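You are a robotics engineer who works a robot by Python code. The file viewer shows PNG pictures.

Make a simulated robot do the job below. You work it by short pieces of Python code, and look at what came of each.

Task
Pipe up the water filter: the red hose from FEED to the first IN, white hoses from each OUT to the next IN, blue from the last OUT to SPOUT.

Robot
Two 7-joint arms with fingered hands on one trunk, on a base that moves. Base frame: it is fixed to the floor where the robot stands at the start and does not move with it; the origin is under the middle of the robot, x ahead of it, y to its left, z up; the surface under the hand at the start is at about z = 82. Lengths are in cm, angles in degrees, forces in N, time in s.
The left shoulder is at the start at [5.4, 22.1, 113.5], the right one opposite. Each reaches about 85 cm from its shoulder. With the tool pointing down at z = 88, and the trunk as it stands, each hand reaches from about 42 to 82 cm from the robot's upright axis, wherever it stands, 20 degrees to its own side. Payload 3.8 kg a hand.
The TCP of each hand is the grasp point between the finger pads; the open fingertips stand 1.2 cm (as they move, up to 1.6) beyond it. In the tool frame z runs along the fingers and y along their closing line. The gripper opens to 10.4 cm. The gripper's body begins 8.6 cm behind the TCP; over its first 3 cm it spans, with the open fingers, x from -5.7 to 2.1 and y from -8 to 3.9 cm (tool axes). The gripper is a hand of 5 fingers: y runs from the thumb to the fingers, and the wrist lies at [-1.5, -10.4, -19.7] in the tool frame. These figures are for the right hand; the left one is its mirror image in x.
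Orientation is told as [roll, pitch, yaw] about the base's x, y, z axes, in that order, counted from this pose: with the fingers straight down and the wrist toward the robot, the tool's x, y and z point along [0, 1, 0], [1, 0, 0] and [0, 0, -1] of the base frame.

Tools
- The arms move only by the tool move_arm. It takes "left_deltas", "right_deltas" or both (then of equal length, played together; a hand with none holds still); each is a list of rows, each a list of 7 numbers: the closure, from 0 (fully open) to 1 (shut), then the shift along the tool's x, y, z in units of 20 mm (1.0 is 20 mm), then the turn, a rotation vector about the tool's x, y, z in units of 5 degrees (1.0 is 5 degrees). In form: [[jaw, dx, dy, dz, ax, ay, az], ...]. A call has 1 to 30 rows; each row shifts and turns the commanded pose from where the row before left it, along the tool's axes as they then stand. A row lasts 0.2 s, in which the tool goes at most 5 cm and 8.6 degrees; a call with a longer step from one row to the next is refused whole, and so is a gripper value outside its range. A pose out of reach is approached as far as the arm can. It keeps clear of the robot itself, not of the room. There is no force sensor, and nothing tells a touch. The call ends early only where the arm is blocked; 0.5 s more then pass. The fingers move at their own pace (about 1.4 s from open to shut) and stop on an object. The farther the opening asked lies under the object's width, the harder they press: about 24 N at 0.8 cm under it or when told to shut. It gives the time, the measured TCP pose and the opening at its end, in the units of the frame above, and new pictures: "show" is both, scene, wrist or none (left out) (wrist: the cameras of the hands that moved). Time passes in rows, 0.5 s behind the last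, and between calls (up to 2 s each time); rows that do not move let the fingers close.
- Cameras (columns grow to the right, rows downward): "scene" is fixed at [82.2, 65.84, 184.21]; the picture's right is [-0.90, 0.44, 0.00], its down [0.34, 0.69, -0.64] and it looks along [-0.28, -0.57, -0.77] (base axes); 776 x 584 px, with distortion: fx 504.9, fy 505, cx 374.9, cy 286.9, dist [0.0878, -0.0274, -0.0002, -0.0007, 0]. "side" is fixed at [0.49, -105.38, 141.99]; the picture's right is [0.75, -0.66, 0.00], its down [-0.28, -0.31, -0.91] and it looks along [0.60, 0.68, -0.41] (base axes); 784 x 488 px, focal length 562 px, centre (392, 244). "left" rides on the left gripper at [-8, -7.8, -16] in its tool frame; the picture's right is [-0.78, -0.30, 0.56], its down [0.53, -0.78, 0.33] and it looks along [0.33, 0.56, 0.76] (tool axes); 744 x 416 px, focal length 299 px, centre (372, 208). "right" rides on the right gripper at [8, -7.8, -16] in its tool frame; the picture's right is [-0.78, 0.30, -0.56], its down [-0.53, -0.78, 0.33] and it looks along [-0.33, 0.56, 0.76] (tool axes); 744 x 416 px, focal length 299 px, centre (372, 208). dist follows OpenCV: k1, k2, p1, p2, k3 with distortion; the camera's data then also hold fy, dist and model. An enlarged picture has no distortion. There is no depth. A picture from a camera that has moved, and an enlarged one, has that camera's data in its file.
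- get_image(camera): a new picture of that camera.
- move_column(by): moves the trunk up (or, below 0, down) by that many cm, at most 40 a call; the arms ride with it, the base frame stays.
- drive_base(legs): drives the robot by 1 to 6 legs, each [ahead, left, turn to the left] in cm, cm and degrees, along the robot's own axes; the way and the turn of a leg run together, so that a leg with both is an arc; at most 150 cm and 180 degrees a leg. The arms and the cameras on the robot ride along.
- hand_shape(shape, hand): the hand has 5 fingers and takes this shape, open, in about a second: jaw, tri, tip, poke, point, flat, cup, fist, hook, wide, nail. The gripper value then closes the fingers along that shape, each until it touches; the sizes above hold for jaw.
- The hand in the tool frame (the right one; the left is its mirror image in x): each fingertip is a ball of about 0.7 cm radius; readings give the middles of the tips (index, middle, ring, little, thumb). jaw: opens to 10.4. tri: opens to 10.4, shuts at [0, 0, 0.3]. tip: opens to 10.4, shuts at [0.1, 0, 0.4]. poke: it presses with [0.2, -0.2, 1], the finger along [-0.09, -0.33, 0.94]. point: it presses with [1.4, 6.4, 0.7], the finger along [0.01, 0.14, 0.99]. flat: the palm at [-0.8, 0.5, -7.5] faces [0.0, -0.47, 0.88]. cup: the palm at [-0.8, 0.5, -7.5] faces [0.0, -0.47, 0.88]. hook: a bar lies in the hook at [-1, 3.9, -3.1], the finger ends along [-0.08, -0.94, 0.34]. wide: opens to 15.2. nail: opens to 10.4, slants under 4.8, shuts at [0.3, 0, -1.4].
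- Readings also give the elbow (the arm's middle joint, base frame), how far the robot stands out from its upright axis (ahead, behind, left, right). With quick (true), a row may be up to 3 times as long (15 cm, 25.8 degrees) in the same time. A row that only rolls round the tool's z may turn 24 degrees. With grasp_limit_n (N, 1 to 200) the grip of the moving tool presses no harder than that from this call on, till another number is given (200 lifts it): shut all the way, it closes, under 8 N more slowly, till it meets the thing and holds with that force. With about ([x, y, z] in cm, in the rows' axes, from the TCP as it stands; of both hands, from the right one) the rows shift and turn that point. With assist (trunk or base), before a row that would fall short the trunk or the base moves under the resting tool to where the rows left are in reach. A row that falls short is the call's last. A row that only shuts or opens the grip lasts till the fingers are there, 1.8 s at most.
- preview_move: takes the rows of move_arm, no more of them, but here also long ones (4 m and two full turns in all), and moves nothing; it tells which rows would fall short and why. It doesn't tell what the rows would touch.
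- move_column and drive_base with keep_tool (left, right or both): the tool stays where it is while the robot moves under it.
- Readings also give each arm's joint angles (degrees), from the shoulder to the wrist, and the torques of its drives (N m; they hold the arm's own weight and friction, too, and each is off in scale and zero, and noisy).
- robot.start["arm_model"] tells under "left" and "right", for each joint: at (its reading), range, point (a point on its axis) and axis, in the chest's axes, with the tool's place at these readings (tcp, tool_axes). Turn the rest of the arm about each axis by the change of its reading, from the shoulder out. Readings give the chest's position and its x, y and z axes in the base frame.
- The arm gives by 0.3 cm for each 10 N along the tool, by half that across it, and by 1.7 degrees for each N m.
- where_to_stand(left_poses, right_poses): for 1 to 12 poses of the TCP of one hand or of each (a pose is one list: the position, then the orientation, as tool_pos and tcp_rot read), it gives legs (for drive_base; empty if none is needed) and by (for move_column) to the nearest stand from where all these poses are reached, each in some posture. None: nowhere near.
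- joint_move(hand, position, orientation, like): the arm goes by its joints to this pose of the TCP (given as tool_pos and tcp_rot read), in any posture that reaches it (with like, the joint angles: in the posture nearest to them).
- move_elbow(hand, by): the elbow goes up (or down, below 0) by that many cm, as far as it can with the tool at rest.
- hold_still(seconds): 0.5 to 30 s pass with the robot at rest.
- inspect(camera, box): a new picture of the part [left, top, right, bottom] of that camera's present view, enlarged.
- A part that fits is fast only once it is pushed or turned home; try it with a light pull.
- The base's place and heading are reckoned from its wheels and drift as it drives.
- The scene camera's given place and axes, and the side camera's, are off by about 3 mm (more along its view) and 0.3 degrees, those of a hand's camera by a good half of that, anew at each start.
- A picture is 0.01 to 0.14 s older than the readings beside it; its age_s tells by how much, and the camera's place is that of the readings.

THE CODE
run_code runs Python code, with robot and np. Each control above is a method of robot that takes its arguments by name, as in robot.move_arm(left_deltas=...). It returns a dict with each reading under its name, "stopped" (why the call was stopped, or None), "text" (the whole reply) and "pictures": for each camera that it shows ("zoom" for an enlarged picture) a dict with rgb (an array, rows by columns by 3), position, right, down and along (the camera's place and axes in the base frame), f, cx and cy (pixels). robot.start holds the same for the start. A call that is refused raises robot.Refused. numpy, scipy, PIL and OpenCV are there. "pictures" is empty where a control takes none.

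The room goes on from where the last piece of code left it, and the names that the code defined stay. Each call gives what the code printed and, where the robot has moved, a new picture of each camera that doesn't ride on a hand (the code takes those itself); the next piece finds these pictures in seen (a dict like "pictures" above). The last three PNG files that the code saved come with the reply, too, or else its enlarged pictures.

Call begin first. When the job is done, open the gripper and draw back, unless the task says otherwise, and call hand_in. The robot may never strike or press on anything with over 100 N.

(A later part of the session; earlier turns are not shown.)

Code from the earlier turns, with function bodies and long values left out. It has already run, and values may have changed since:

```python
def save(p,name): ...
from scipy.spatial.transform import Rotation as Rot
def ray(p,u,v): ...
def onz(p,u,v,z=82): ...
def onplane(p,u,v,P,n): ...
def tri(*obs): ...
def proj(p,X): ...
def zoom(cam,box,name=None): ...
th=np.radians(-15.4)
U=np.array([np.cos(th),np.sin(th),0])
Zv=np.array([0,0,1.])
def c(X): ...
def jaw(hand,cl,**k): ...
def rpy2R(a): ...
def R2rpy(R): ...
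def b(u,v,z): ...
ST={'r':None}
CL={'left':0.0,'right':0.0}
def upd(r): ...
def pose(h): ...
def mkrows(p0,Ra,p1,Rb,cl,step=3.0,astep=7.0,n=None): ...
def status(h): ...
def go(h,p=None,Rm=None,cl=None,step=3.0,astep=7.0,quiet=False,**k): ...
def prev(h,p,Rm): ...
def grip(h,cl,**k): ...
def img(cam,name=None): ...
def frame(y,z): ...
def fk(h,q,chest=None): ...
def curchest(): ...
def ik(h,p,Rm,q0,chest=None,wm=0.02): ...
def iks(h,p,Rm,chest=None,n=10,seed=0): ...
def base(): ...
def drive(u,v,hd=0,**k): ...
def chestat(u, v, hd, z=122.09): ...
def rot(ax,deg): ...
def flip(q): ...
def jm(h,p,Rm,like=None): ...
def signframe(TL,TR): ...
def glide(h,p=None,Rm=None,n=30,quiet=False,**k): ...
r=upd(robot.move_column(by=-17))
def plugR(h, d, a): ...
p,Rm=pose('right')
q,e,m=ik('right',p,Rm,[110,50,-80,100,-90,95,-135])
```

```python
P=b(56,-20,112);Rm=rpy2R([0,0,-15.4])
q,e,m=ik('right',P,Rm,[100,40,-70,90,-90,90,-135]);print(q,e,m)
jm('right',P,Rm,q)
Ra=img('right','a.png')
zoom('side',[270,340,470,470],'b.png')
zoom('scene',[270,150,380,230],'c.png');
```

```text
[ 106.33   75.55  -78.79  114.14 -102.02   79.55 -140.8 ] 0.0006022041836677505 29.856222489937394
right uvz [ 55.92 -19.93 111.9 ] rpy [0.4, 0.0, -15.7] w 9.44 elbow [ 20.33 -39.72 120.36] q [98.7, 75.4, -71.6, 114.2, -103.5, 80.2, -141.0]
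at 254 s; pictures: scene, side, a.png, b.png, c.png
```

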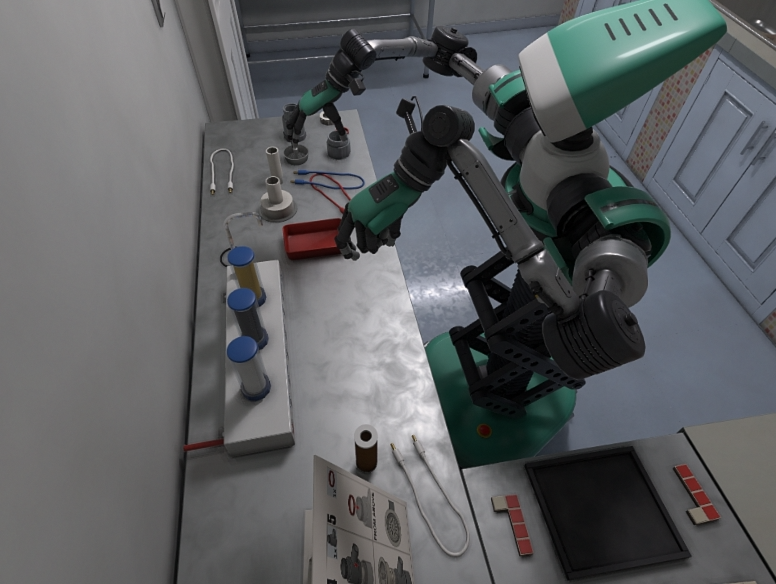

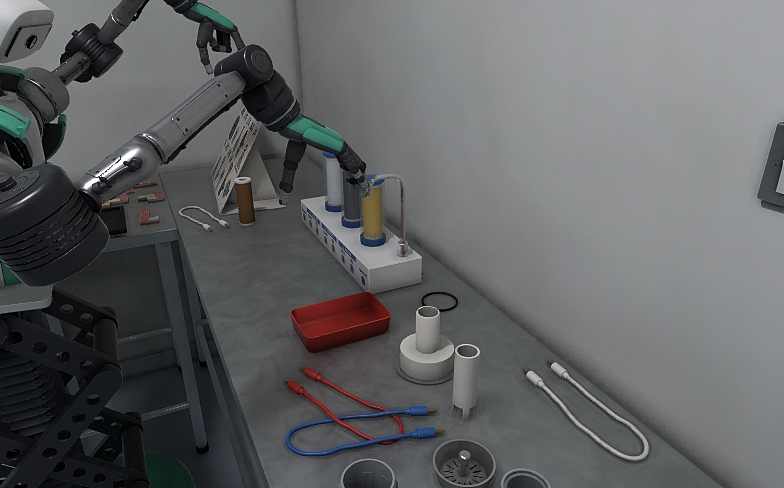

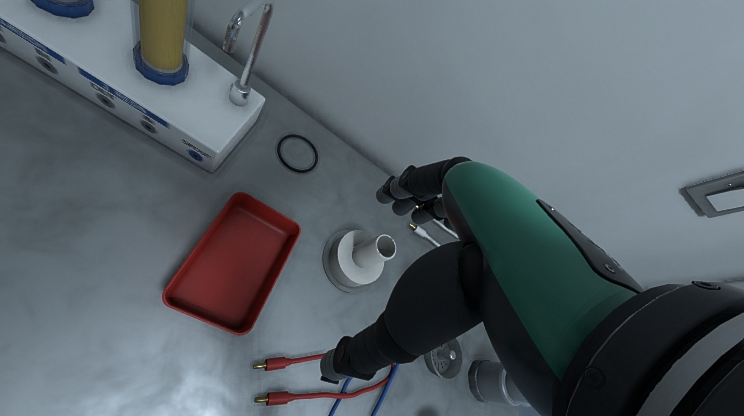

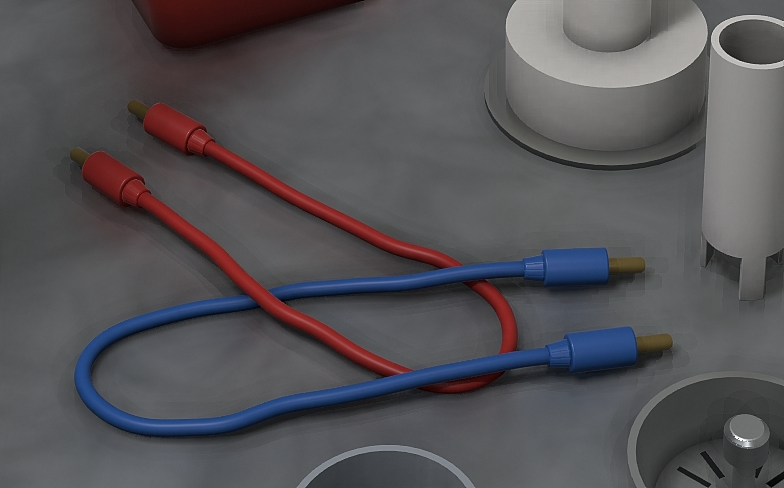

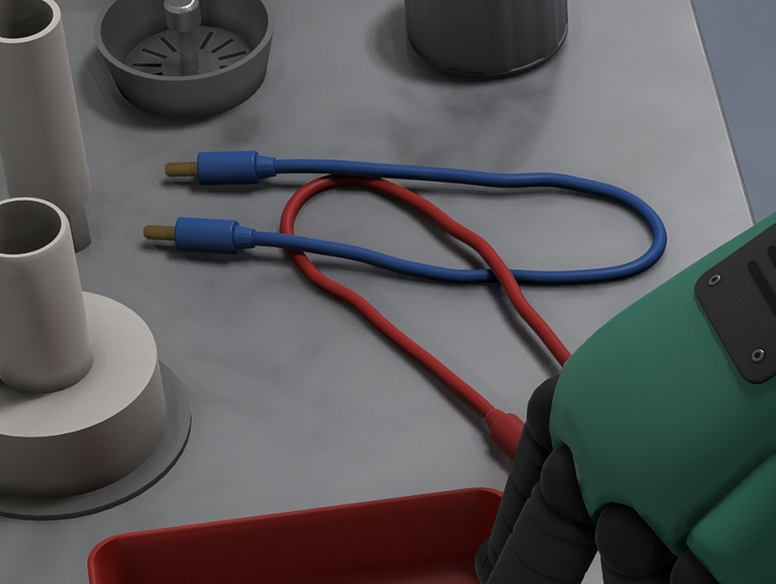

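```python
Zs=zoom('side',[270,340,470,470])
tipA=onz(Zs,74,153,83.2);endA=onz(Zs,145,199,83.2);print(c(tipA),c(endA))
dA=tipA-endA;dA/=np.linalg.norm(dA)
CL['right']=0;upd(robot.hand_shape(shape='tri',hand='right'))
Rm=plugR('right',dA,12)
print(prev('right',tipA-dA*3+Zv*9,Rm)['text'].split('\n')[0])
go('right',tipA-dA*3+Zv*18,Rm,cl=0.6)
Ra=img('right')
go('right',tipA-dA*3+Zv*7,Rm)
Rb=img('right','a.png')
def zat(cam,X,half,name=None,p=None):
    p=img(cam) if p is None else p
    u,v=proj(p,X);h,w=p['rgb'].shape[:2];hy=half*h/w
    u=np.clip(u,half,w-half);v=np.clip(v,hy,h-hy)
    return zoom(cam,[round(u-half),round(v-hy),round(u+half),round(v+hy)],name)
Z1=zat('right',tipA-dA*2,70,'b.png');Z2=zat('side',tipA-dA*2,65,'c.png')
```

```text
[ 45.69 -26.59  83.2 ] [ 47.52 -30.92  83.2 ]
right hand would fall short: row 3, 4 (row 3: joint 7 at its end (1 is at the shoulder); short by 2.8 cm and 3.0 degrees; another posture of the arm reaches the last pose; with assist the robot looks for a place from which the rows are in reach)
right uvz [ 50.15 -26.24 105.15] rpy [7.6, 0.6, -0.7] w 4.37 elbow [  9.83 -41.65 119.7 ] q [89.9, 96.6, -75.2, 116.5, -82.3, 61.0, -172.3]
  err 6.01 cm 9.3 deg
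right uvz [ 50.23 -26.17 104.94] rpy [7.6, 0.6, -0.3] w 4.09 elbow [  9.72 -41.04 119.24] q [90.7, 96.6, -75.3, 116.4, -81.9, 61.4, -172.7]
  err 15.45 cm 9.0 deg
at 260 s; pictures: scene, side, a.png, b.png, c.png
```

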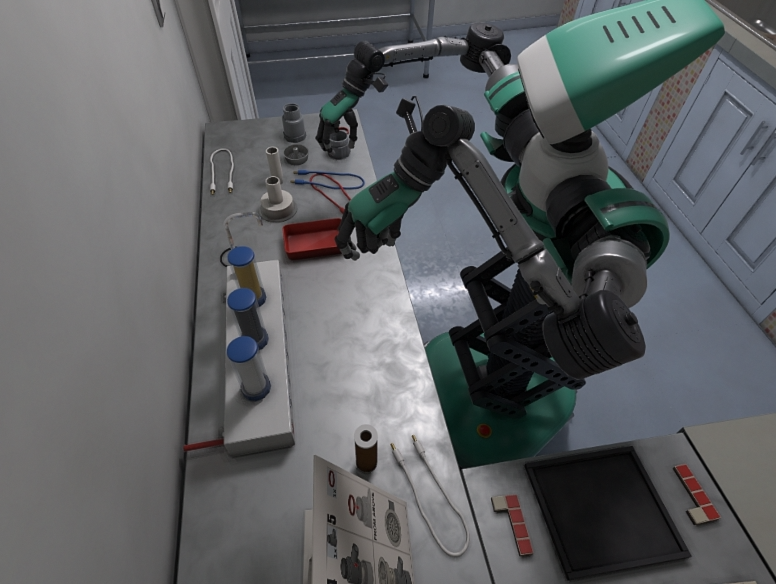

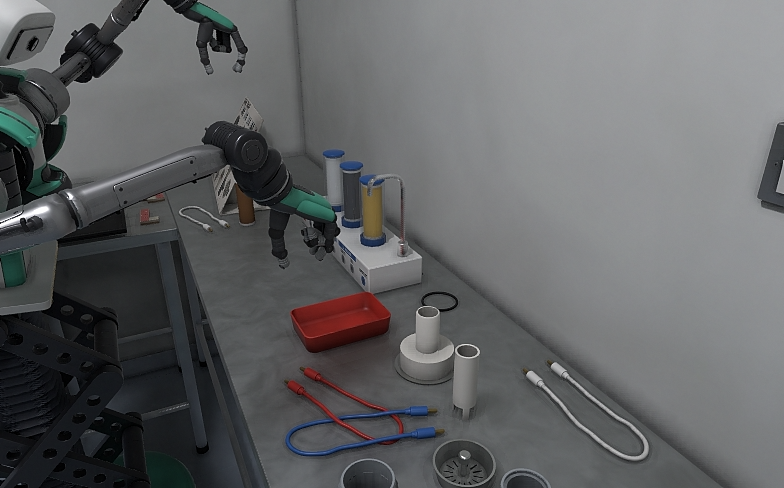

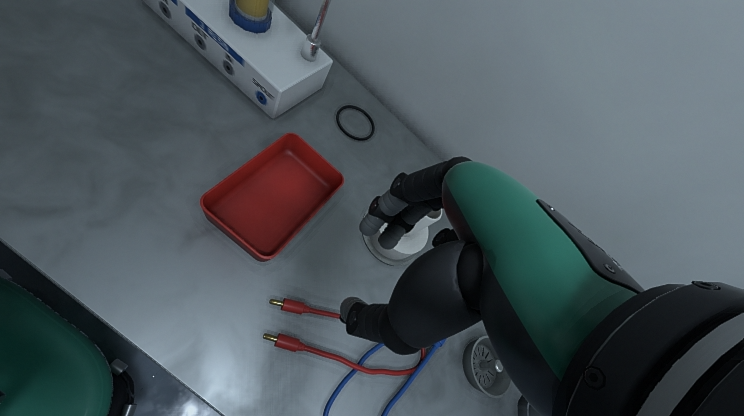

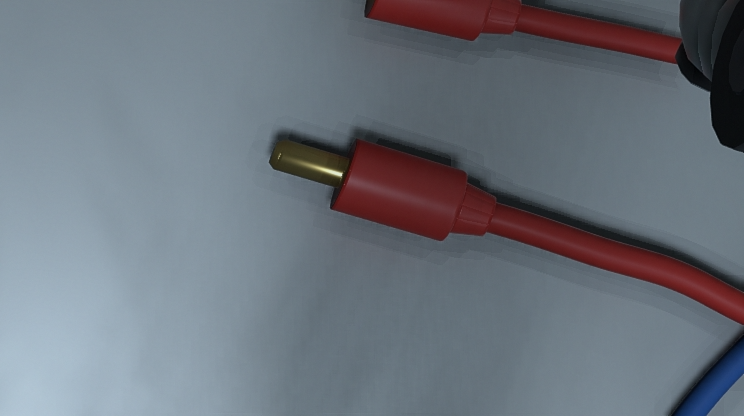

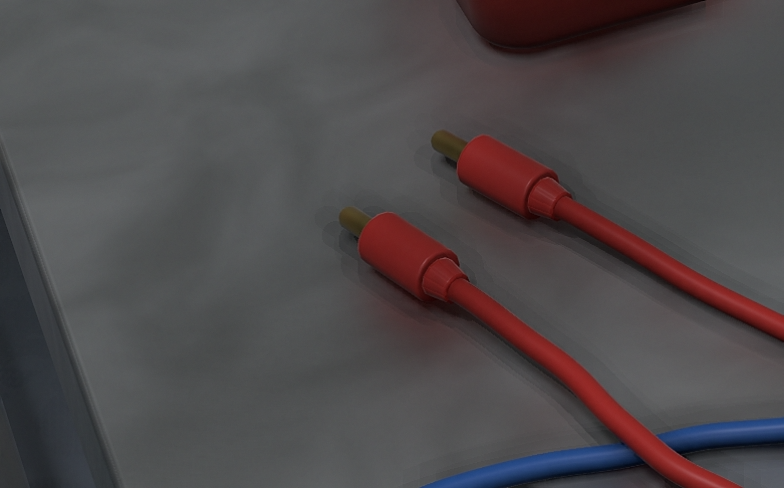

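```python
T,e=tri((Z1,272,154),(Z2,343,214));print(c(T),e)
E,e=tri((Z1,491,216),(Z2,456,290));print(c(E),e)
for z in [83.2]:
    pts=[onz(Z1,u,v,z) for u,v in [(272,154),(344,174),(456,205),(491,216)]]
    print([c(x) for x in pts],[round(np.linalg.norm(x-pts[0]),2) for x in pts])
    print('body dia',np.linalg.norm(onz(Z1,409,154,z)-onz(Z1,389,225,z)),'pin',np.linalg.norm(onz(Z1,316,147,z)-onz(Z1,307,179,z)),'hose',np.linalg.norm(onz(Z1,560,222,z)-onz(Z1,550,251,z)))
def chestmoved(u,v,hd):
    x,y,h0=ST['r']['robot x, y, heading'];Rz=rot(Zv,hd+np.degrees(th)-h0);cp,cR=curchest()
    return b(u,v,0)+Rz@(cp-np.array([x,y,0])),Rz@cR
Rm=plugR('right',dA,12)
for bu,bv,hd in [(6,-10,0),(6,-20,0),(6,-30,0),(0,-20,0),(0,-30,0),(0,-20,20)]:
    print(bu,bv,hd,[(np.round(q),round(e,1),round(m)) for q,e,m in [ik('right',tipA-dA*3+Zv*dz,Rm,[90,60,-75,110,-85,70,-150],chestmoved(bu,bv,hd)) for dz in (0,25)]])
```

```text
[ 45.92 -26.    82.82] [0.15, 0.15]
[ 47.69 -30.69  83.04] [0.2, 0.2]
[array([ 46.02, -25.99,  83.2 ]), array([ 46.62, -27.49,  83.2 ]), array([ 47.57, -29.89,  83.2 ]), array([ 47.86, -30.68,  83.2 ])] [np.float64(0.0), np.float64(1.61), np.float64(4.2), np.float64(5.04)]
body dia 1.4553022148707602 pin 0.646853302898217 hose 0.6222538206565494
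6 -10 0 [(array([  58.,   78.,  -81.,  124., -125.,   34., -142.]), np.float64(0.0), 20), (array([  81.,   83.,  -58.,  131.,  -87.,   66., -149.]), np.float64(0.0), 13)]
6 -20 0 [(array([  60.,   62.,  -83.,  125., -141.,   46., -123.]), np.float64(0.0), 19), (array([ 100.,   65.,  -78.,  132.,  -97.,   67., -128.]), np.float64(0.0), 12)]
6 -30 0 [(array([  69.,   43.,  -93.,  120., -147.,   55., -108.]), np.float64(0.0), 17), (array([ 108.,   45.,  -87.,  126., -103.,   67., -112.]), np.float64(0.0), 18)]
0 -20 0 [(array([  72.,   56.,  -91.,  113., -131.,   41., -128.]), np.float64(0.0), 31), (array([ 101.,   59.,  -81.,  119.,  -97.,   65., -135.]), np.float64(0.0), 25)]
0 -30 0 [(array([  76.,   39.,  -95.,  108., -139.,   48., -114.]), np.float64(0.0), 25), (array([ 107.,   41.,  -88.,  114., -102.,   64., -121.]), np.float64(0.0), 30)]
0 -20 20 [(array([  19.,   84.,  -43.,  128., -142.,   39., -117.]), np.float64(0.0), 16), (array([  30.,  101.,  -10.,  135.,  -90.,   58., -132.]), np.float64(0.0), 9)]
at 260 s; pictures: none, as the robot has not moved
```

```python
go('right',b(52,-20,115),rpy2R([0,0,-15.4]))
drive(1,-20,0)
CL['right']=0;upd(robot.hand_shape(shape='tip',hand='right'))
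dA=(T-E);dA[2]=0;dA/=np.linalg.norm(dA);G=T-dA*3.1
Rm=plugR('right',dA,22)
print(prev('right',G+Zv*8,Rm)['text'].split('\n')[0])
if go('right',G+Zv*18,Rm,cl=0.65):
    go('right',G+Zv*5.5,Rm)
Z1=zat('right',G,90,'b.png');Z2=zat('side',G+Zv*2,75,'c.png')
print(ST['r']['right_fingertips'])
```

```text
right uvz [ 51.83 -20.21 114.91] rpy [-0.1, -0.1, -15.4] w 4.09 elbow [ 18.25 -40.09 120.31] q [98.4, 79.4, -63.6, 120.0, -99.1, 86.6, -140.5]
  err 0.29 cm 0.1 deg
base (array([  1.08, -20.7 ]), np.float64(0.29999999999999893)) [52.1, 36.6, 51.2, 57.2]
every row is in reach
right uvz [ 46.63 -28.76 101.02] rpy [22.3, 0.0, 5.4] w 3.75 elbow [ 20.54 -67.04 115.53] q [81.4, 63.9, -74.0, 123.4, -103.0, 54.4, -132.0]
  err 0.46 cm 0.3 deg
right uvz [ 47.19 -29.09  87.96] rpy [21.8, 0.2, 5.4] w 3.75 elbow [ 20.22 -66.45 111.22] q [68.1, 61.1, -81.0, 117.0, -118.2, 41.0, -132.3]
  err 0.44 cm 0.3 deg
[[0.03, 2.44, 0.41], [-0.9, -0.39, -4.61], [-2.53, -0.66, -5.61], [-3.66, -0.84, -6.24], [0.09, -2.6, 0.27]]
at 269 s; pictures: scene, side, b.png, c.png
```

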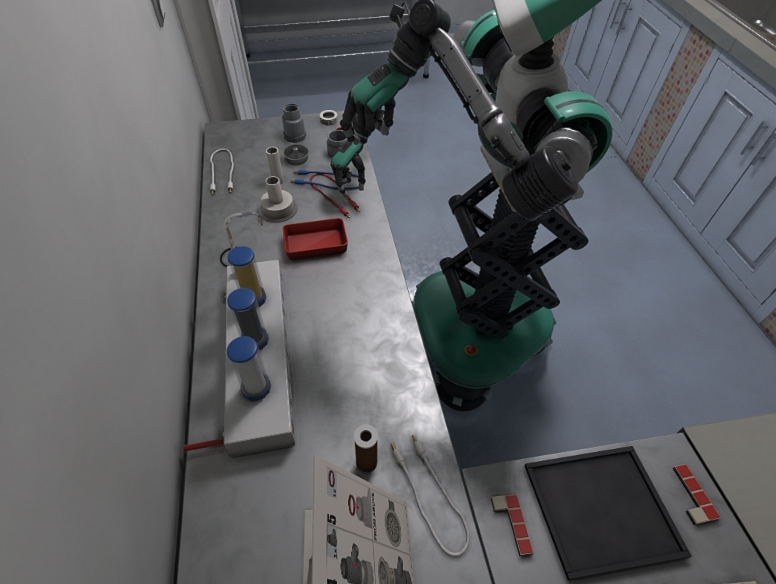

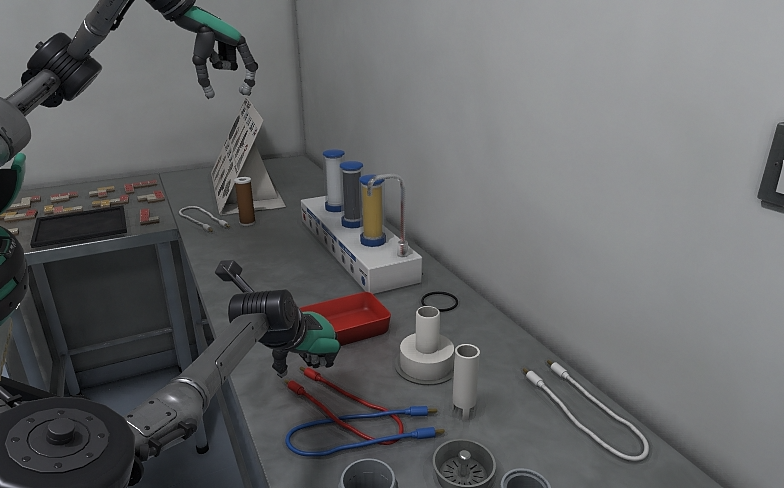

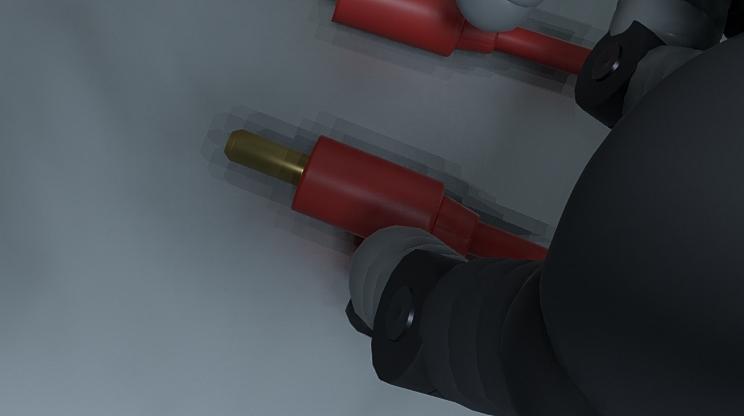

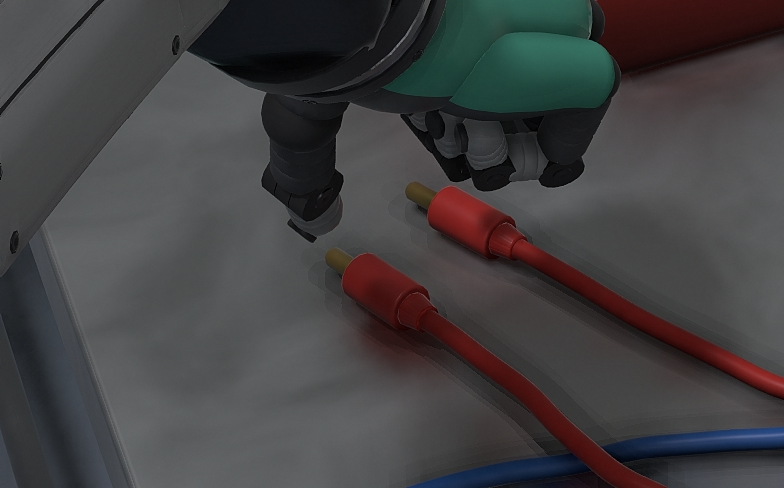

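```python
ZT=82.95
T=onz(Z1,226,144,ZT);E=onz(Z1,472,234,ZT);print(c(T),c(E),np.linalg.norm(T-E),c(tri((Z1,226,144),(Z2,329,256))[0]))
dA=(T-E)/np.linalg.norm(T-E);G=T-dA*3.1
Rm=plugR('right',dA,22)
def tcp_for(G,Rm): return G-Rm[:,2]*0.35
go('right',tcp_for(G,Rm)+Zv*2.2,Rm,cl=0.72,step=1.2)
go('right',tcp_for(G,Rm)+Zv*0.35,Rm,step=0.6)
print(c(tcp_for(G,Rm)),ST['r']['right_joint torques'],ST['r']['right_fingertips'])
Z1=zat('right',G,90,'b.png');Z2=zat('side',G+Zv*1,65,'c.png')
```

```text
[ 46.03 -26.03  82.95] [ 47.91 -30.65  82.95] 4.991376349888766 [ 45.91 -26.01  82.8 ]
right uvz [ 47.64 -28.94  85.52] rpy [21.9, -0.2, 6.6] w 2.8 elbow [ 20.54 -65.92 110.31] q [66.0, 59.6, -82.2, 114.1, -119.3, 37.8, -134.6]
  err 0.40 cm 0.3 deg
right uvz [ 46.94 -29.02  83.83] rpy [22.1, -0.2, 6.4] w 3.15 elbow [ 20.33 -65.89 109.71] q [63.9, 59.3, -82.9, 113.2, -121.6, 35.8, -134.0]
  err 0.37 cm 0.5 deg
[ 47.25 -29.02  83.27] [11.03, 3.14, 7.37, 3.31, -0.04, -0.77, -0.03] [[0.05, 2.17, 0.44], [-0.93, -0.35, -4.7], [-2.5, -0.74, -5.55], [-3.69, -0.76, -6.16], [-0.08, -2.32, 0.34]]
at 272 s; pictures: scene, side, b.png, c.png
```

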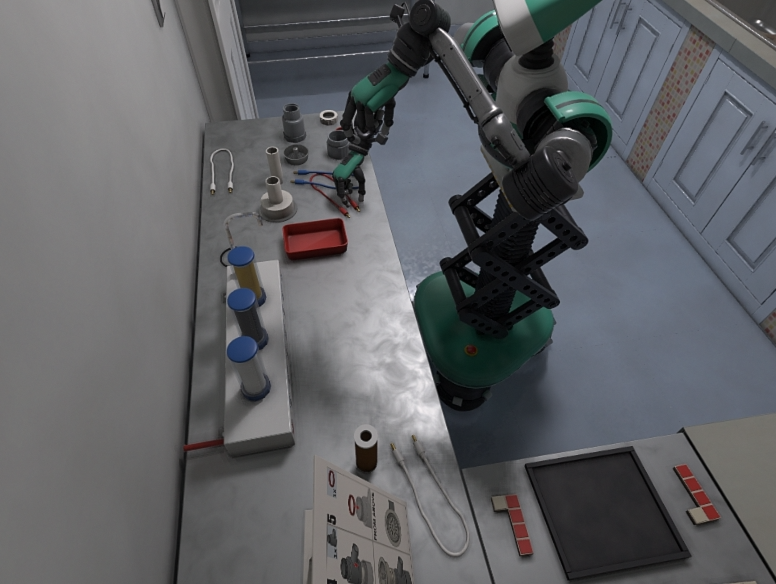

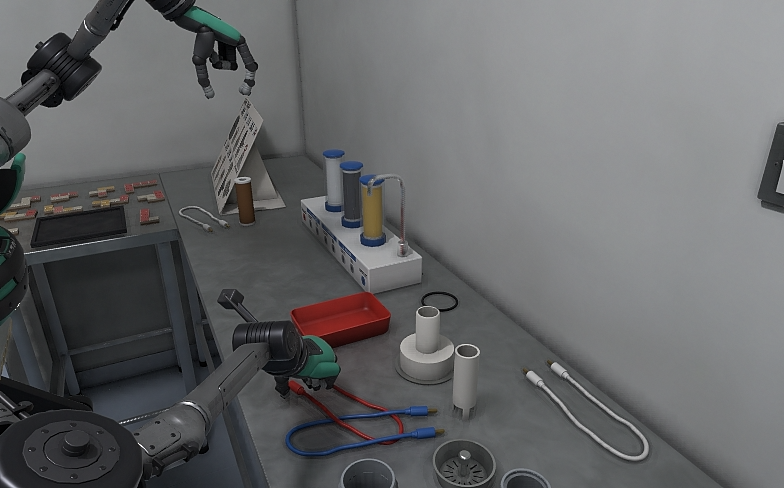

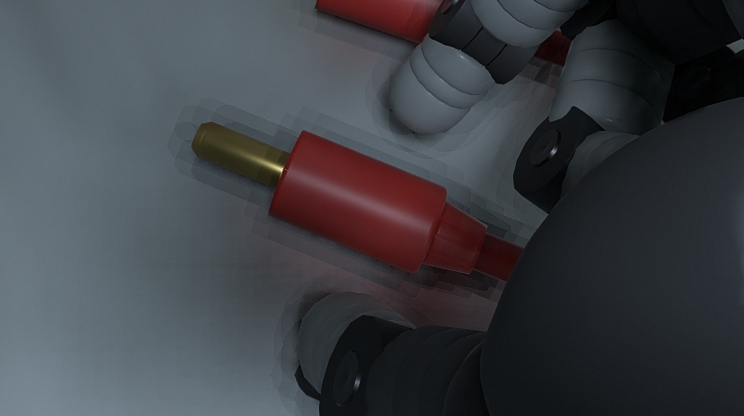

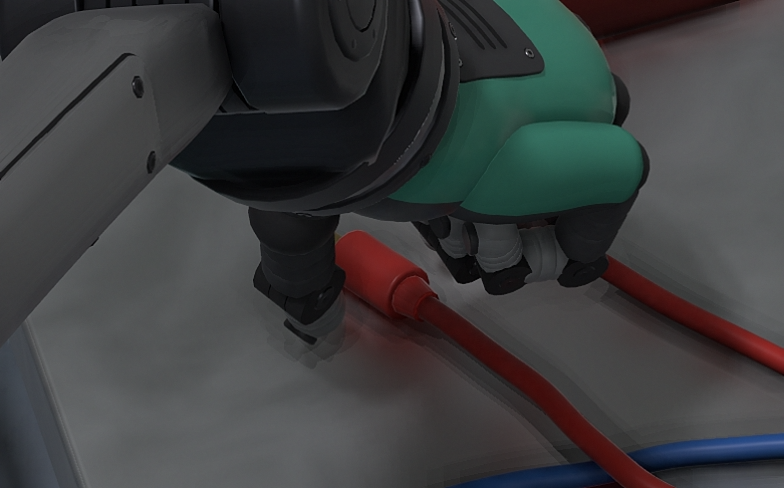

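```python
EST={}
def meas(h):
    r=ST['r'];return np.array(r[h+'_tool_pos'],float),rpy2R(r[h+'_tcp_rot'])
def pose(h):
    pm,Rm_=meas(h)
    if h in EST:
        p,Rr=EST[h]
        if np.linalg.norm(p-pm)<0.7 and np.degrees(Rot.from_matrix(Rr.T@Rm_).magnitude())<1.6: return p.copy(),Rr.copy()
    EST[h]=(pm,Rm_);return pm.copy(),Rm_.copy()
def blend(h,p,Rr,g=0.3):
    pm,Rm_=meas(h);rv=Rot.from_matrix(Rr.T@Rm_).as_rotvec()
    if np.linalg.norm(p-pm)<0.7 and np.degrees(np.linalg.norm(rv))<1.6: EST[h]=(p+g*(pm-p),Rr@Rot.from_rotvec(g*rv).as_matrix())
    else: EST[h]=(pm,Rm_)
def status(h):
    r=ST['r'];p,Rm=meas(h)
    print(h,'uvz',c(p),'rpy',r[h+'_tcp_rot'],'w',r[h+'_width'],'elbow',np.round(c(r[h+'_elbow'])),'q',np.round(r[h+'_joint angles']))
def run(h,rows,p,Rm,quiet,**k):
    for i in range(0,len(rows),30):
        r=upd(robot.move_arm(**{h+'_deltas':rows[i:i+30]},**k))
        if r['stopped']: break
    p1,Rb=meas(h);e=np.linalg.norm(p1-p);ea=np.degrees(Rot.from_matrix(Rb.T@Rm).magnitude());blend(h,p,Rm)
    if not quiet or e>0.6 or ea>2: status(h);print('  err %.2f cm %.1f deg'%(e,ea))
    return e<0.8 and ea<2.5 and not r['stopped']
def go(h,p=None,Rm=None,cl=None,step=3.0,astep=7.0,quiet=False,**k):
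    p0,Ra=pose(h);p=p0 if p is None else np.array(p,float);Rm=Ra if Rm is None else Rm
    if cl is not None: CL[h]=cl
    return run(h,mkrows(p0,Ra,p,Rm,CL[h],step,astep),p,Rm,quiet,**k)
def glide(h,p=None,Rm=None,n=30,quiet=False,**k):
    p0,Ra=pose(h);p=p0 if p is None else np.array(p,float);Rm=Ra if Rm is None else Rm
    rv=Rot.from_matrix(Ra.T@Rm).as_rotvec();t=np.linspace(0,1,n+1);s=(1-np.cos(np.pi*t))/2;rows=[]
    for i in range(n):
        Rc=Ra@Rot.from_rotvec(rv*s[i]).as_matrix();ds=s[i+1]-s[i]
        rows.append([float(CL[h])]+[float(x) for x in Rc.T@(p-p0)*ds/2]+[float(x) for x in np.degrees(rv*ds)/5])
    return run(h,rows,p,Rm,quiet,**k)
def rel(h,du=0,dv=0,dz=0,step=0.5,**k):
    p0,Ra=pose(h);return go(h,p0+b(du,dv,dz),Ra,step=step,**k)
def fkp(h): return fk(h,ST['r'][h+'_joint angles'])[0]
print(c(fkp('right')))
rel('right',0.1,0,-0.25);print(c(fkp('right')),ST['r']['right_joint torques'])
grip('right',0.82);grip('right',1.0)
Z1=zat('right',G,90,'a.png')
rel('right',0,0,4,step=0.8);print(ST['r']['right_fingertips'])
p,Rm=pose('right')
Z1=zat('right',p,90,'b.png');Z2=zat('side',p,65,'c.png')
```

```text
[ 47.02 -28.96  83.8 ]
right uvz [ 47.1  -29.    83.58] rpy [22.0, -0.2, 6.4] w 3.15 elbow [ 20. -66. 109.] q [  64.   59.  -83.  113. -122.   36. -134.]
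  err 0.06 cm 0.1 deg
[ 47.05 -29.02  83.55] [11.26, 2.7, 7.17, 3.03, -0.08, -0.84, -0.09]
right width 1.71 [[0.06, 1.12, 0.17], [-0.89, -0.44, -5.27], [-2.53, -0.64, -6.02], [-3.51, -0.81, -6.61], [0.05, -1.1, 0.17]]
right width 1.13 [[0.08, 0.8, 0.25], [-0.83, -0.19, -5.73], [-2.47, -0.54, -6.46], [-3.72, -0.57, -6.91], [0.05, -0.57, 0.01]]
right uvz [ 47.04 -29.05  87.58] rpy [22.0, -0.2, 6.9] w 0.0 elbow [ 21. -66. 111.] q [  69.   61.  -83.  116. -117.   39. -135.]
  err 0.04 cm 0.5 deg
[[0.2, 0.35, 0.31], [-0.83, -0.32, -5.01], [-2.48, -0.65, -5.77], [-3.56, -0.79, -6.46], [-0.27, -0.43, 0.21]]
at 276 s; pictures: scene, side, a.png, b.png, c.png
```

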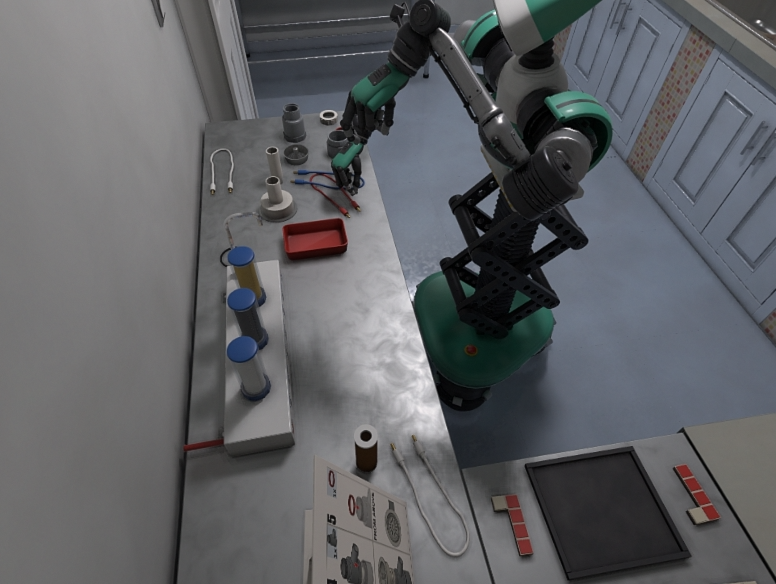

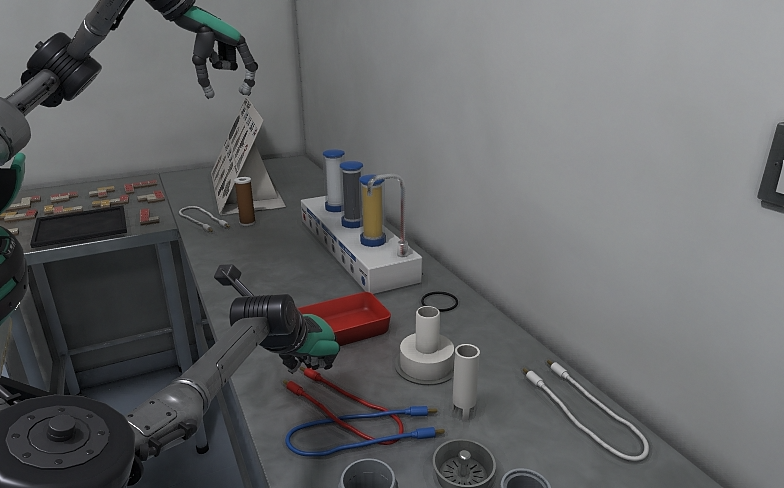

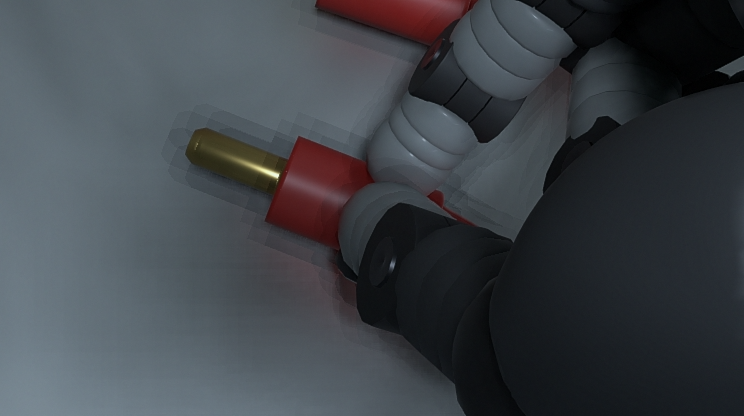

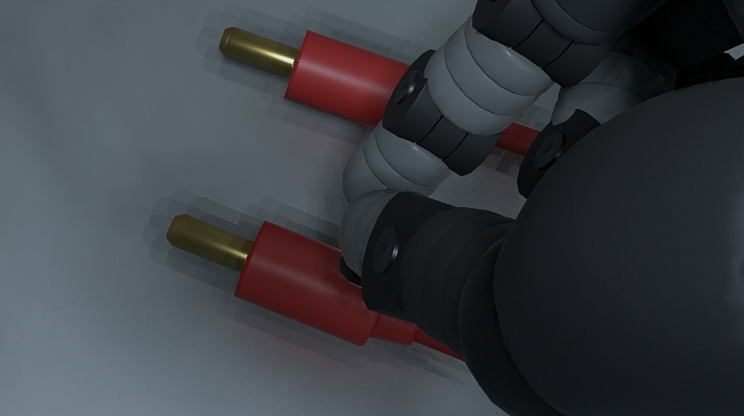

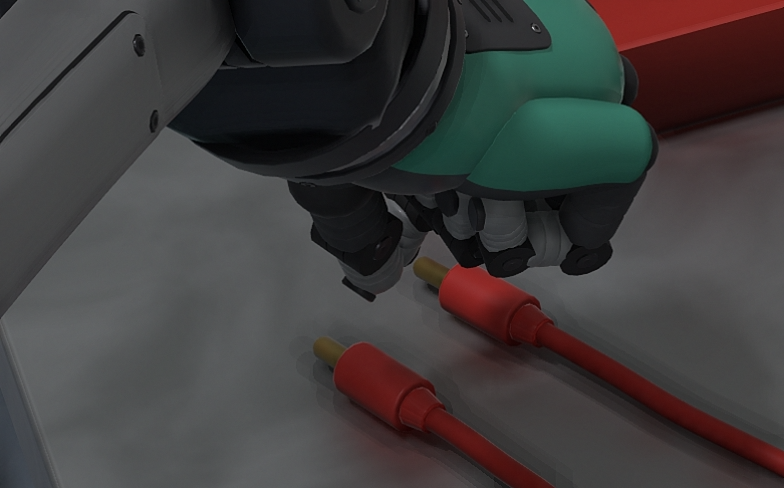

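```python
grip('right',0.72)
Z1=zat('right',G,90,'a.png')
p,Rm=pose('right')
Z0=Z1
print(c(onz(Z1,168,229,82.8)))
rel('right',0,0,-3.7,step=1)
for i in range(6):
    rel('right',0,0,-0.17,quiet=True);r=ST['r']
    print(round(pose('right')[0][2],2),r['right_tool_pos'][2],round(fkp('right')[2],2),r['right_joint torques'],r['right_fingertips'][0],r['right_fingertips'][4])
Z1=zat('right',G,90,'b.png');Z2=zat('side',G+Zv*1,65,'c.png')
```

```text
right width 2.75 [[-0.06, 2.14, 0.3], [-0.78, -0.26, -4.76], [-2.53, -0.63, -5.5], [-3.6, -0.9, -6.19], [0.05, -2.32, 0.31]]
[ 44.37 -26.46  82.8 ]
right uvz [ 47.12 -29.05  83.77] rpy [22.0, -0.1, 7.0] w 2.78 elbow [ 21. -66. 110.] q [  65.   59.  -84.  113. -120.   35. -135.]
  err 0.13 cm 0.5 deg
83.63 83.53 83.66 [10.92, 2.63, 7.34, 2.98, -0.12, -0.79, -0.04] [-0.03, 2.26, 0.42] [0.05, -2.32, 0.31]
83.48 83.52 83.53 [11.45, 3.53, 7.65, 3.28, -0.07, -0.77, -0.13] [-0.03, 2.26, 0.42] [0.05, -2.32, 0.31]
83.34 83.41 83.29 [10.92, 2.81, 6.99, 2.71, -0.05, -0.77, -0.13] [-0.03, 2.26, 0.42] [0.05, -2.32, 0.31]
83.24 83.4 83.31 [9.26, 3.48, 6.19, 3.37, -0.07, -0.62, -0.05] [-0.03, 2.26, 0.42] [0.05, -2.32, 0.31]
83.17 83.39 83.27 [8.84, 2.55, 5.12, 2.88, 0.02, -0.2, -0.17] [-0.03, 2.26, 0.42] [0.05, -2.32, 0.31]
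83.11 83.38 83.29 [7.39, 2.85, 4.49, 2.5, -0.02, -0.3, -0.21] [-0.03, 2.26, 0.42] [0.05, -2.32, 0.31]
at 281 s; pictures: scene, side, a.png, b.png, c.png
```

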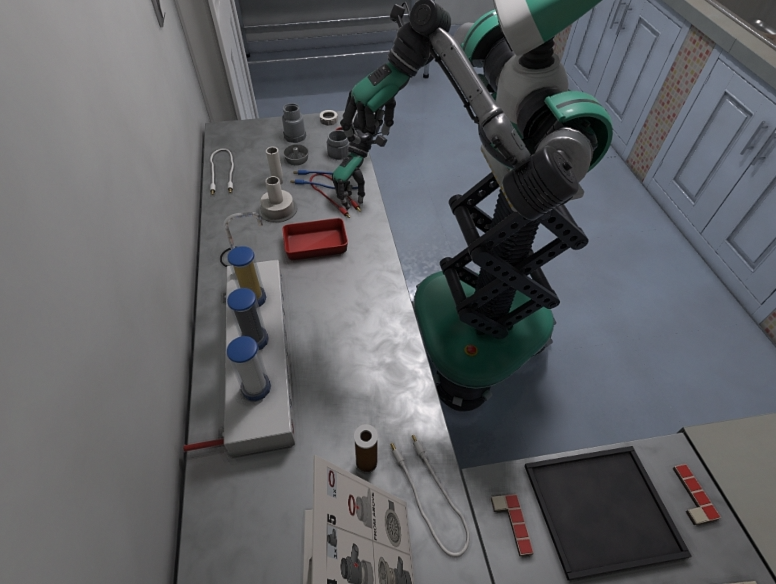

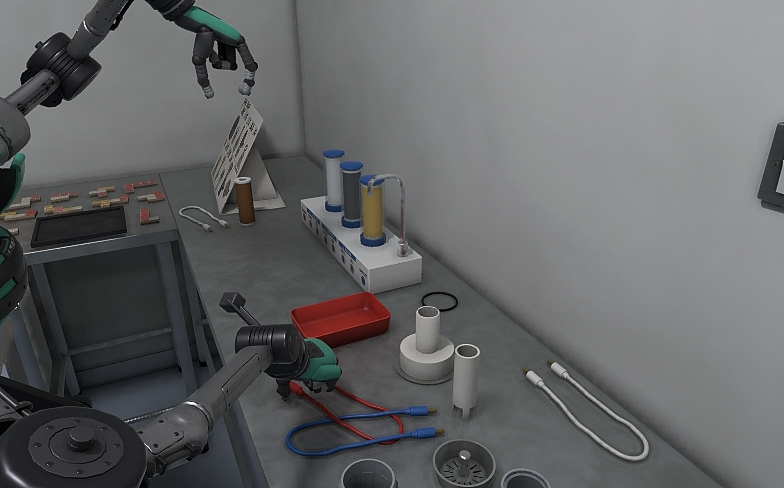

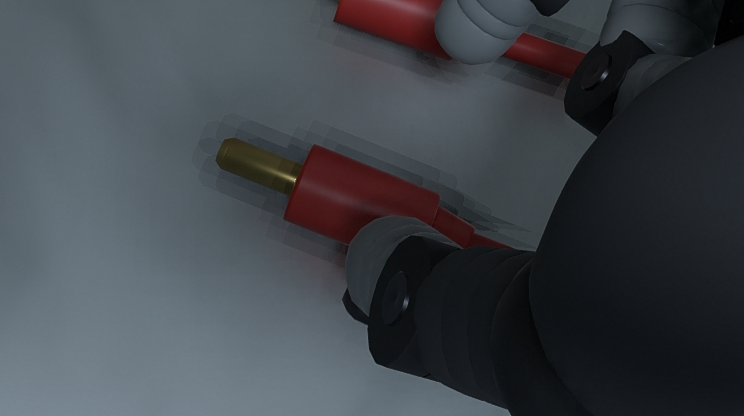

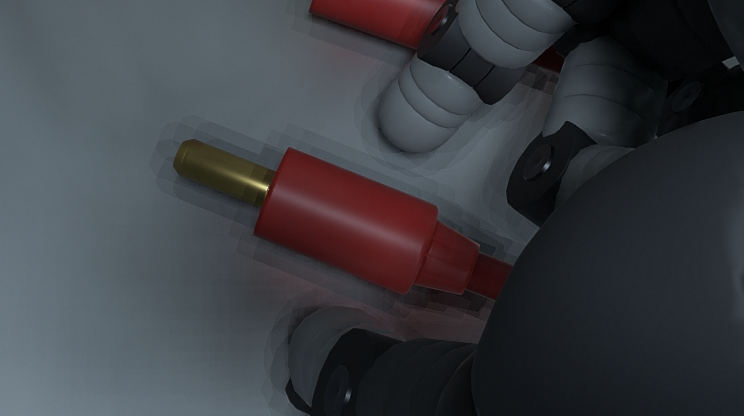

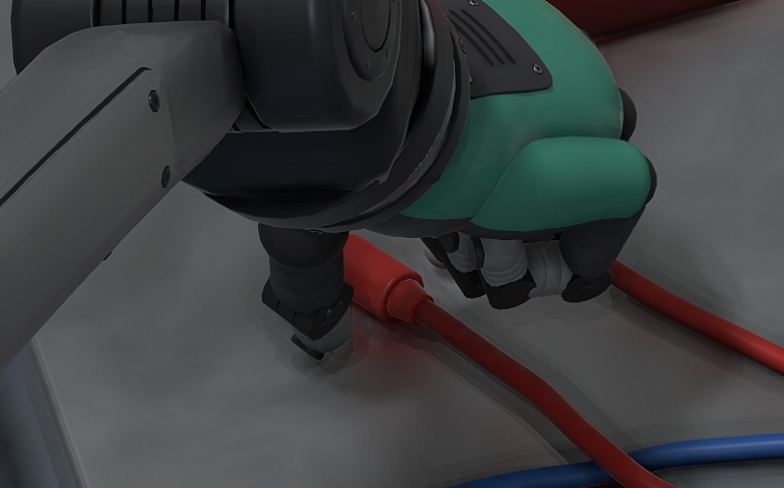

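```python
rel('right',0,0,0.25)
r=grip('right',1.0,grasp_limit_n=12);print(r['right_joint torques'])
Z1=zat('right',G,90,'a.png')
rel('right',0,0,3,step=0.6);print(ST['r']['right_fingertips'])
p,Rm=pose('right')
Z1=zat('right',p,90,'b.png');Z2=zat('side',p,65,'c.png')
```

```text
right uvz [ 46.89 -29.05  83.23] rpy [22.0, -0.1, 7.0] w 2.92 elbow [ 21. -66. 110.] q [  65.   59.  -84.  112. -121.   35. -135.]
  err 0.35 cm 0.1 deg
right width 0.95 [[0.03, 0.93, 0.46], [-0.82, -0.3, -4.86], [-2.45, -0.72, -5.67], [-3.59, -0.8, -6.32], [0.1, -1.42, 0.34]]
[10.16, 2.77, 6.4, 2.48, -0.25, -0.64, -0.09]
right uvz [ 47.22 -29.03  85.98] rpy [22.0, -0.2, 7.0] w 0.92 elbow [ 20. -66. 111.] q [  67.   60.  -83.  115. -118.   38. -135.]
  err 0.36 cm 0.1 deg
[[0.03, 1.06, 0.39], [-0.84, -0.28, -5.74], [-2.52, -0.42, -6.45], [-3.55, -0.7, -7.0], [0.1, -1.42, 0.34]]
at 285 s; pictures: scene, side, a.png, b.png, c.png
```

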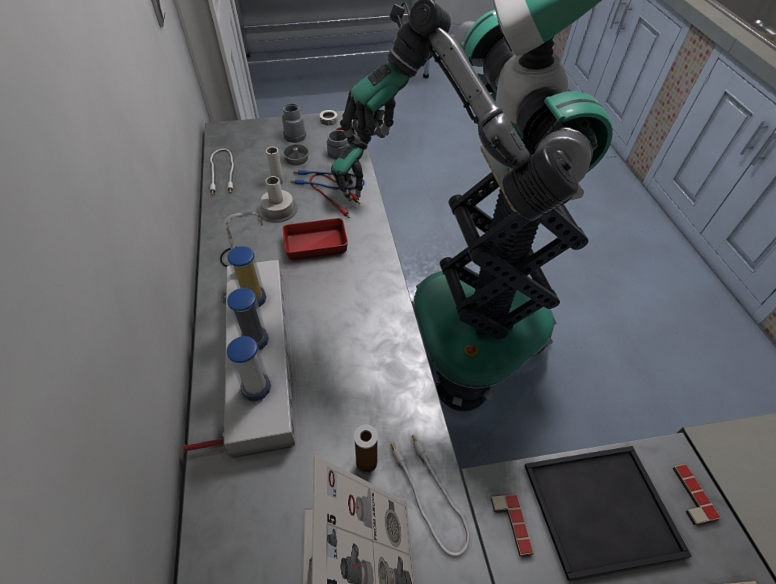

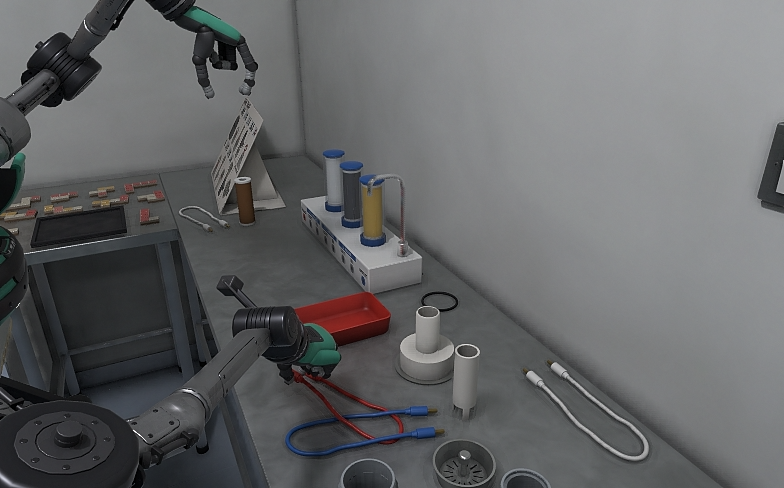

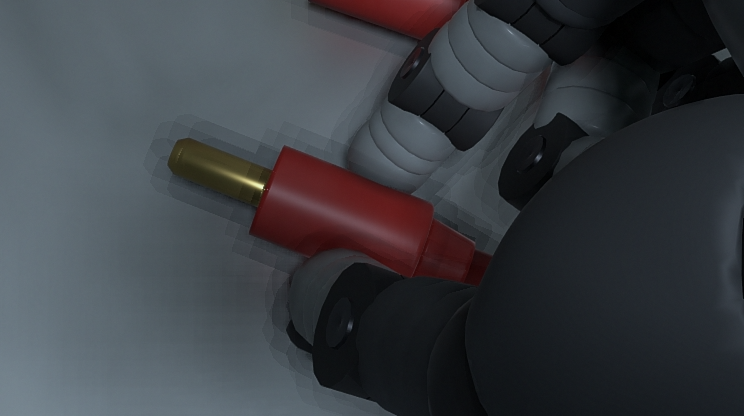

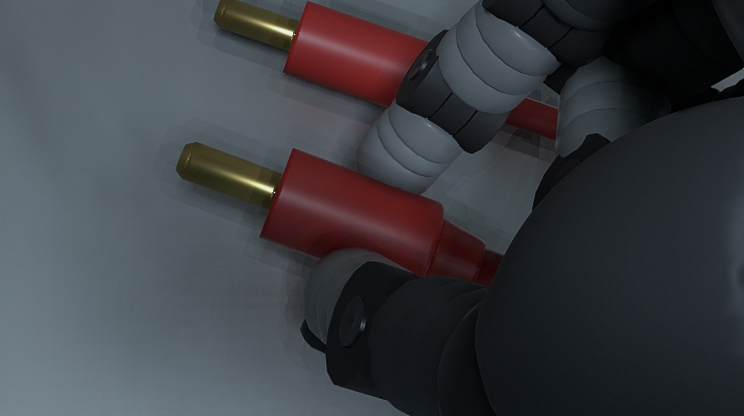

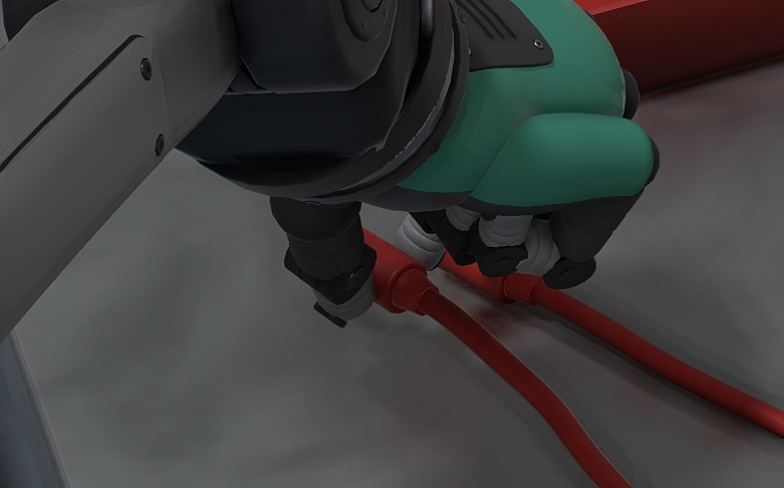

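```python
glide('right',b(49,-36,100),n=15)
zoom('side',[250,250,500,488],'a.png')
glide('right',b(51,-38,110),n=12)
zoom('side',[250,250,500,488],'b.png')
p,Rm=pose('right');Z1=zat('right',p,120,'c.png')
```

```text
right uvz [ 48.94 -36.01  99.83] rpy [22.0, -0.1, 7.0] w 0.88 elbow [ 17. -69. 116.] q [  79.   71.  -74.  116.  -91.   51. -152.]
  err 0.18 cm 0.0 deg
right uvz [ 50.99 -38.02 109.99] rpy [22.0, -0.1, 7.0] w 0.9 elbow [ 19. -68. 118.] q [  88.   68.  -66.  108.  -81.   65. -155.]
  err 0.02 cm 0.0 deg
at 293 s; pictures: scene, side, a.png, b.png, c.png
```

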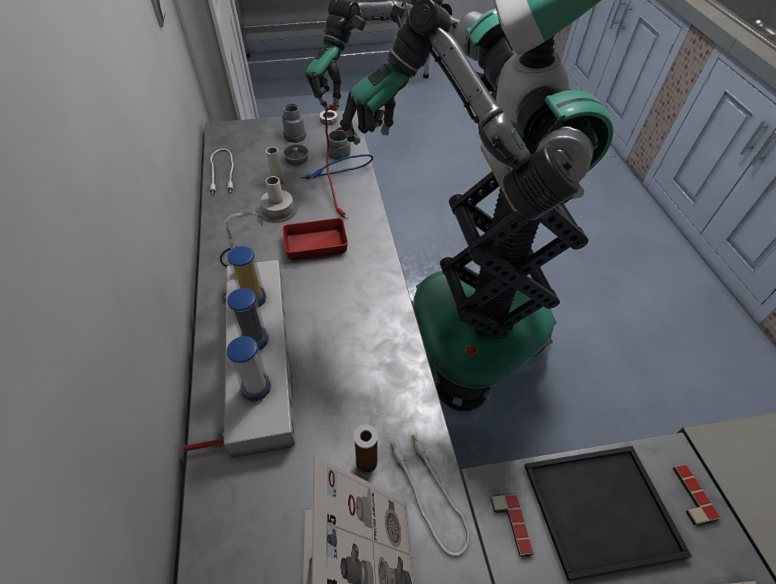

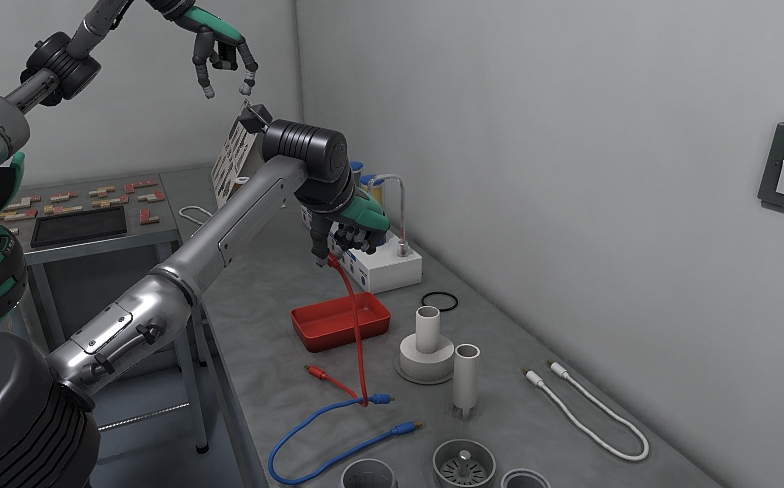

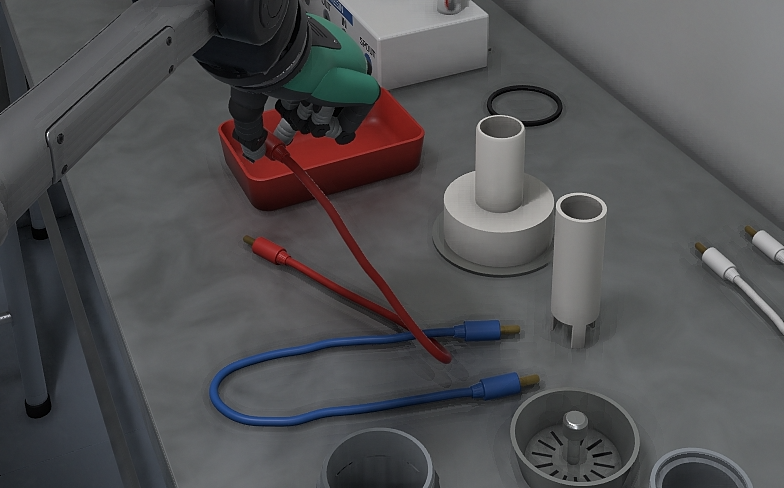

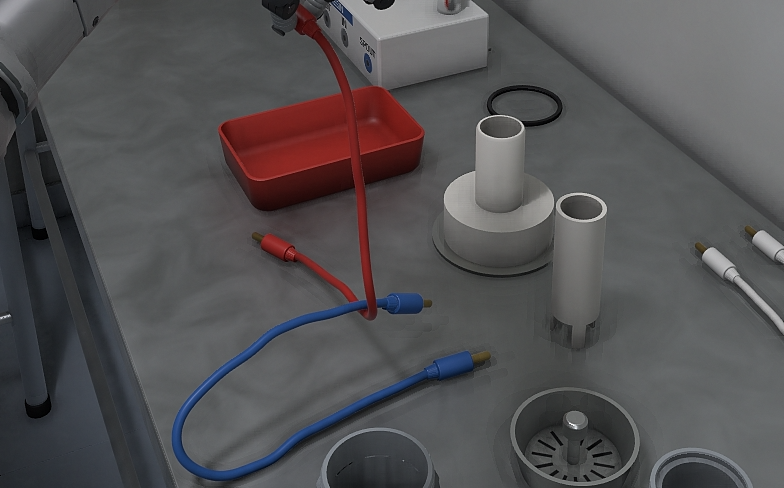

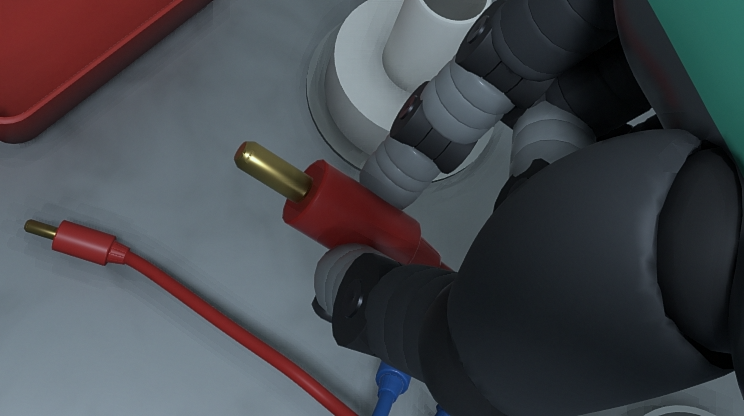

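```python
glide('right',b(55,-45,109),plugR('right',b(0,1,0),22),n=15)
zoom('side',[230,250,500,488],'a.png')
zoom('scene',[260,90,400,230],'b.png');
```

```text
right uvz [ 55.09 -45.16 108.91] rpy [21.9, 0.3, -15.4] w 0.94 elbow [ 17. -69. 118.] q [  87.   72.  -67.  107.  -94.   63. -138.]
  err 0.21 cm 0.3 deg
at 297 s; pictures: scene, side, a.png, b.png
```

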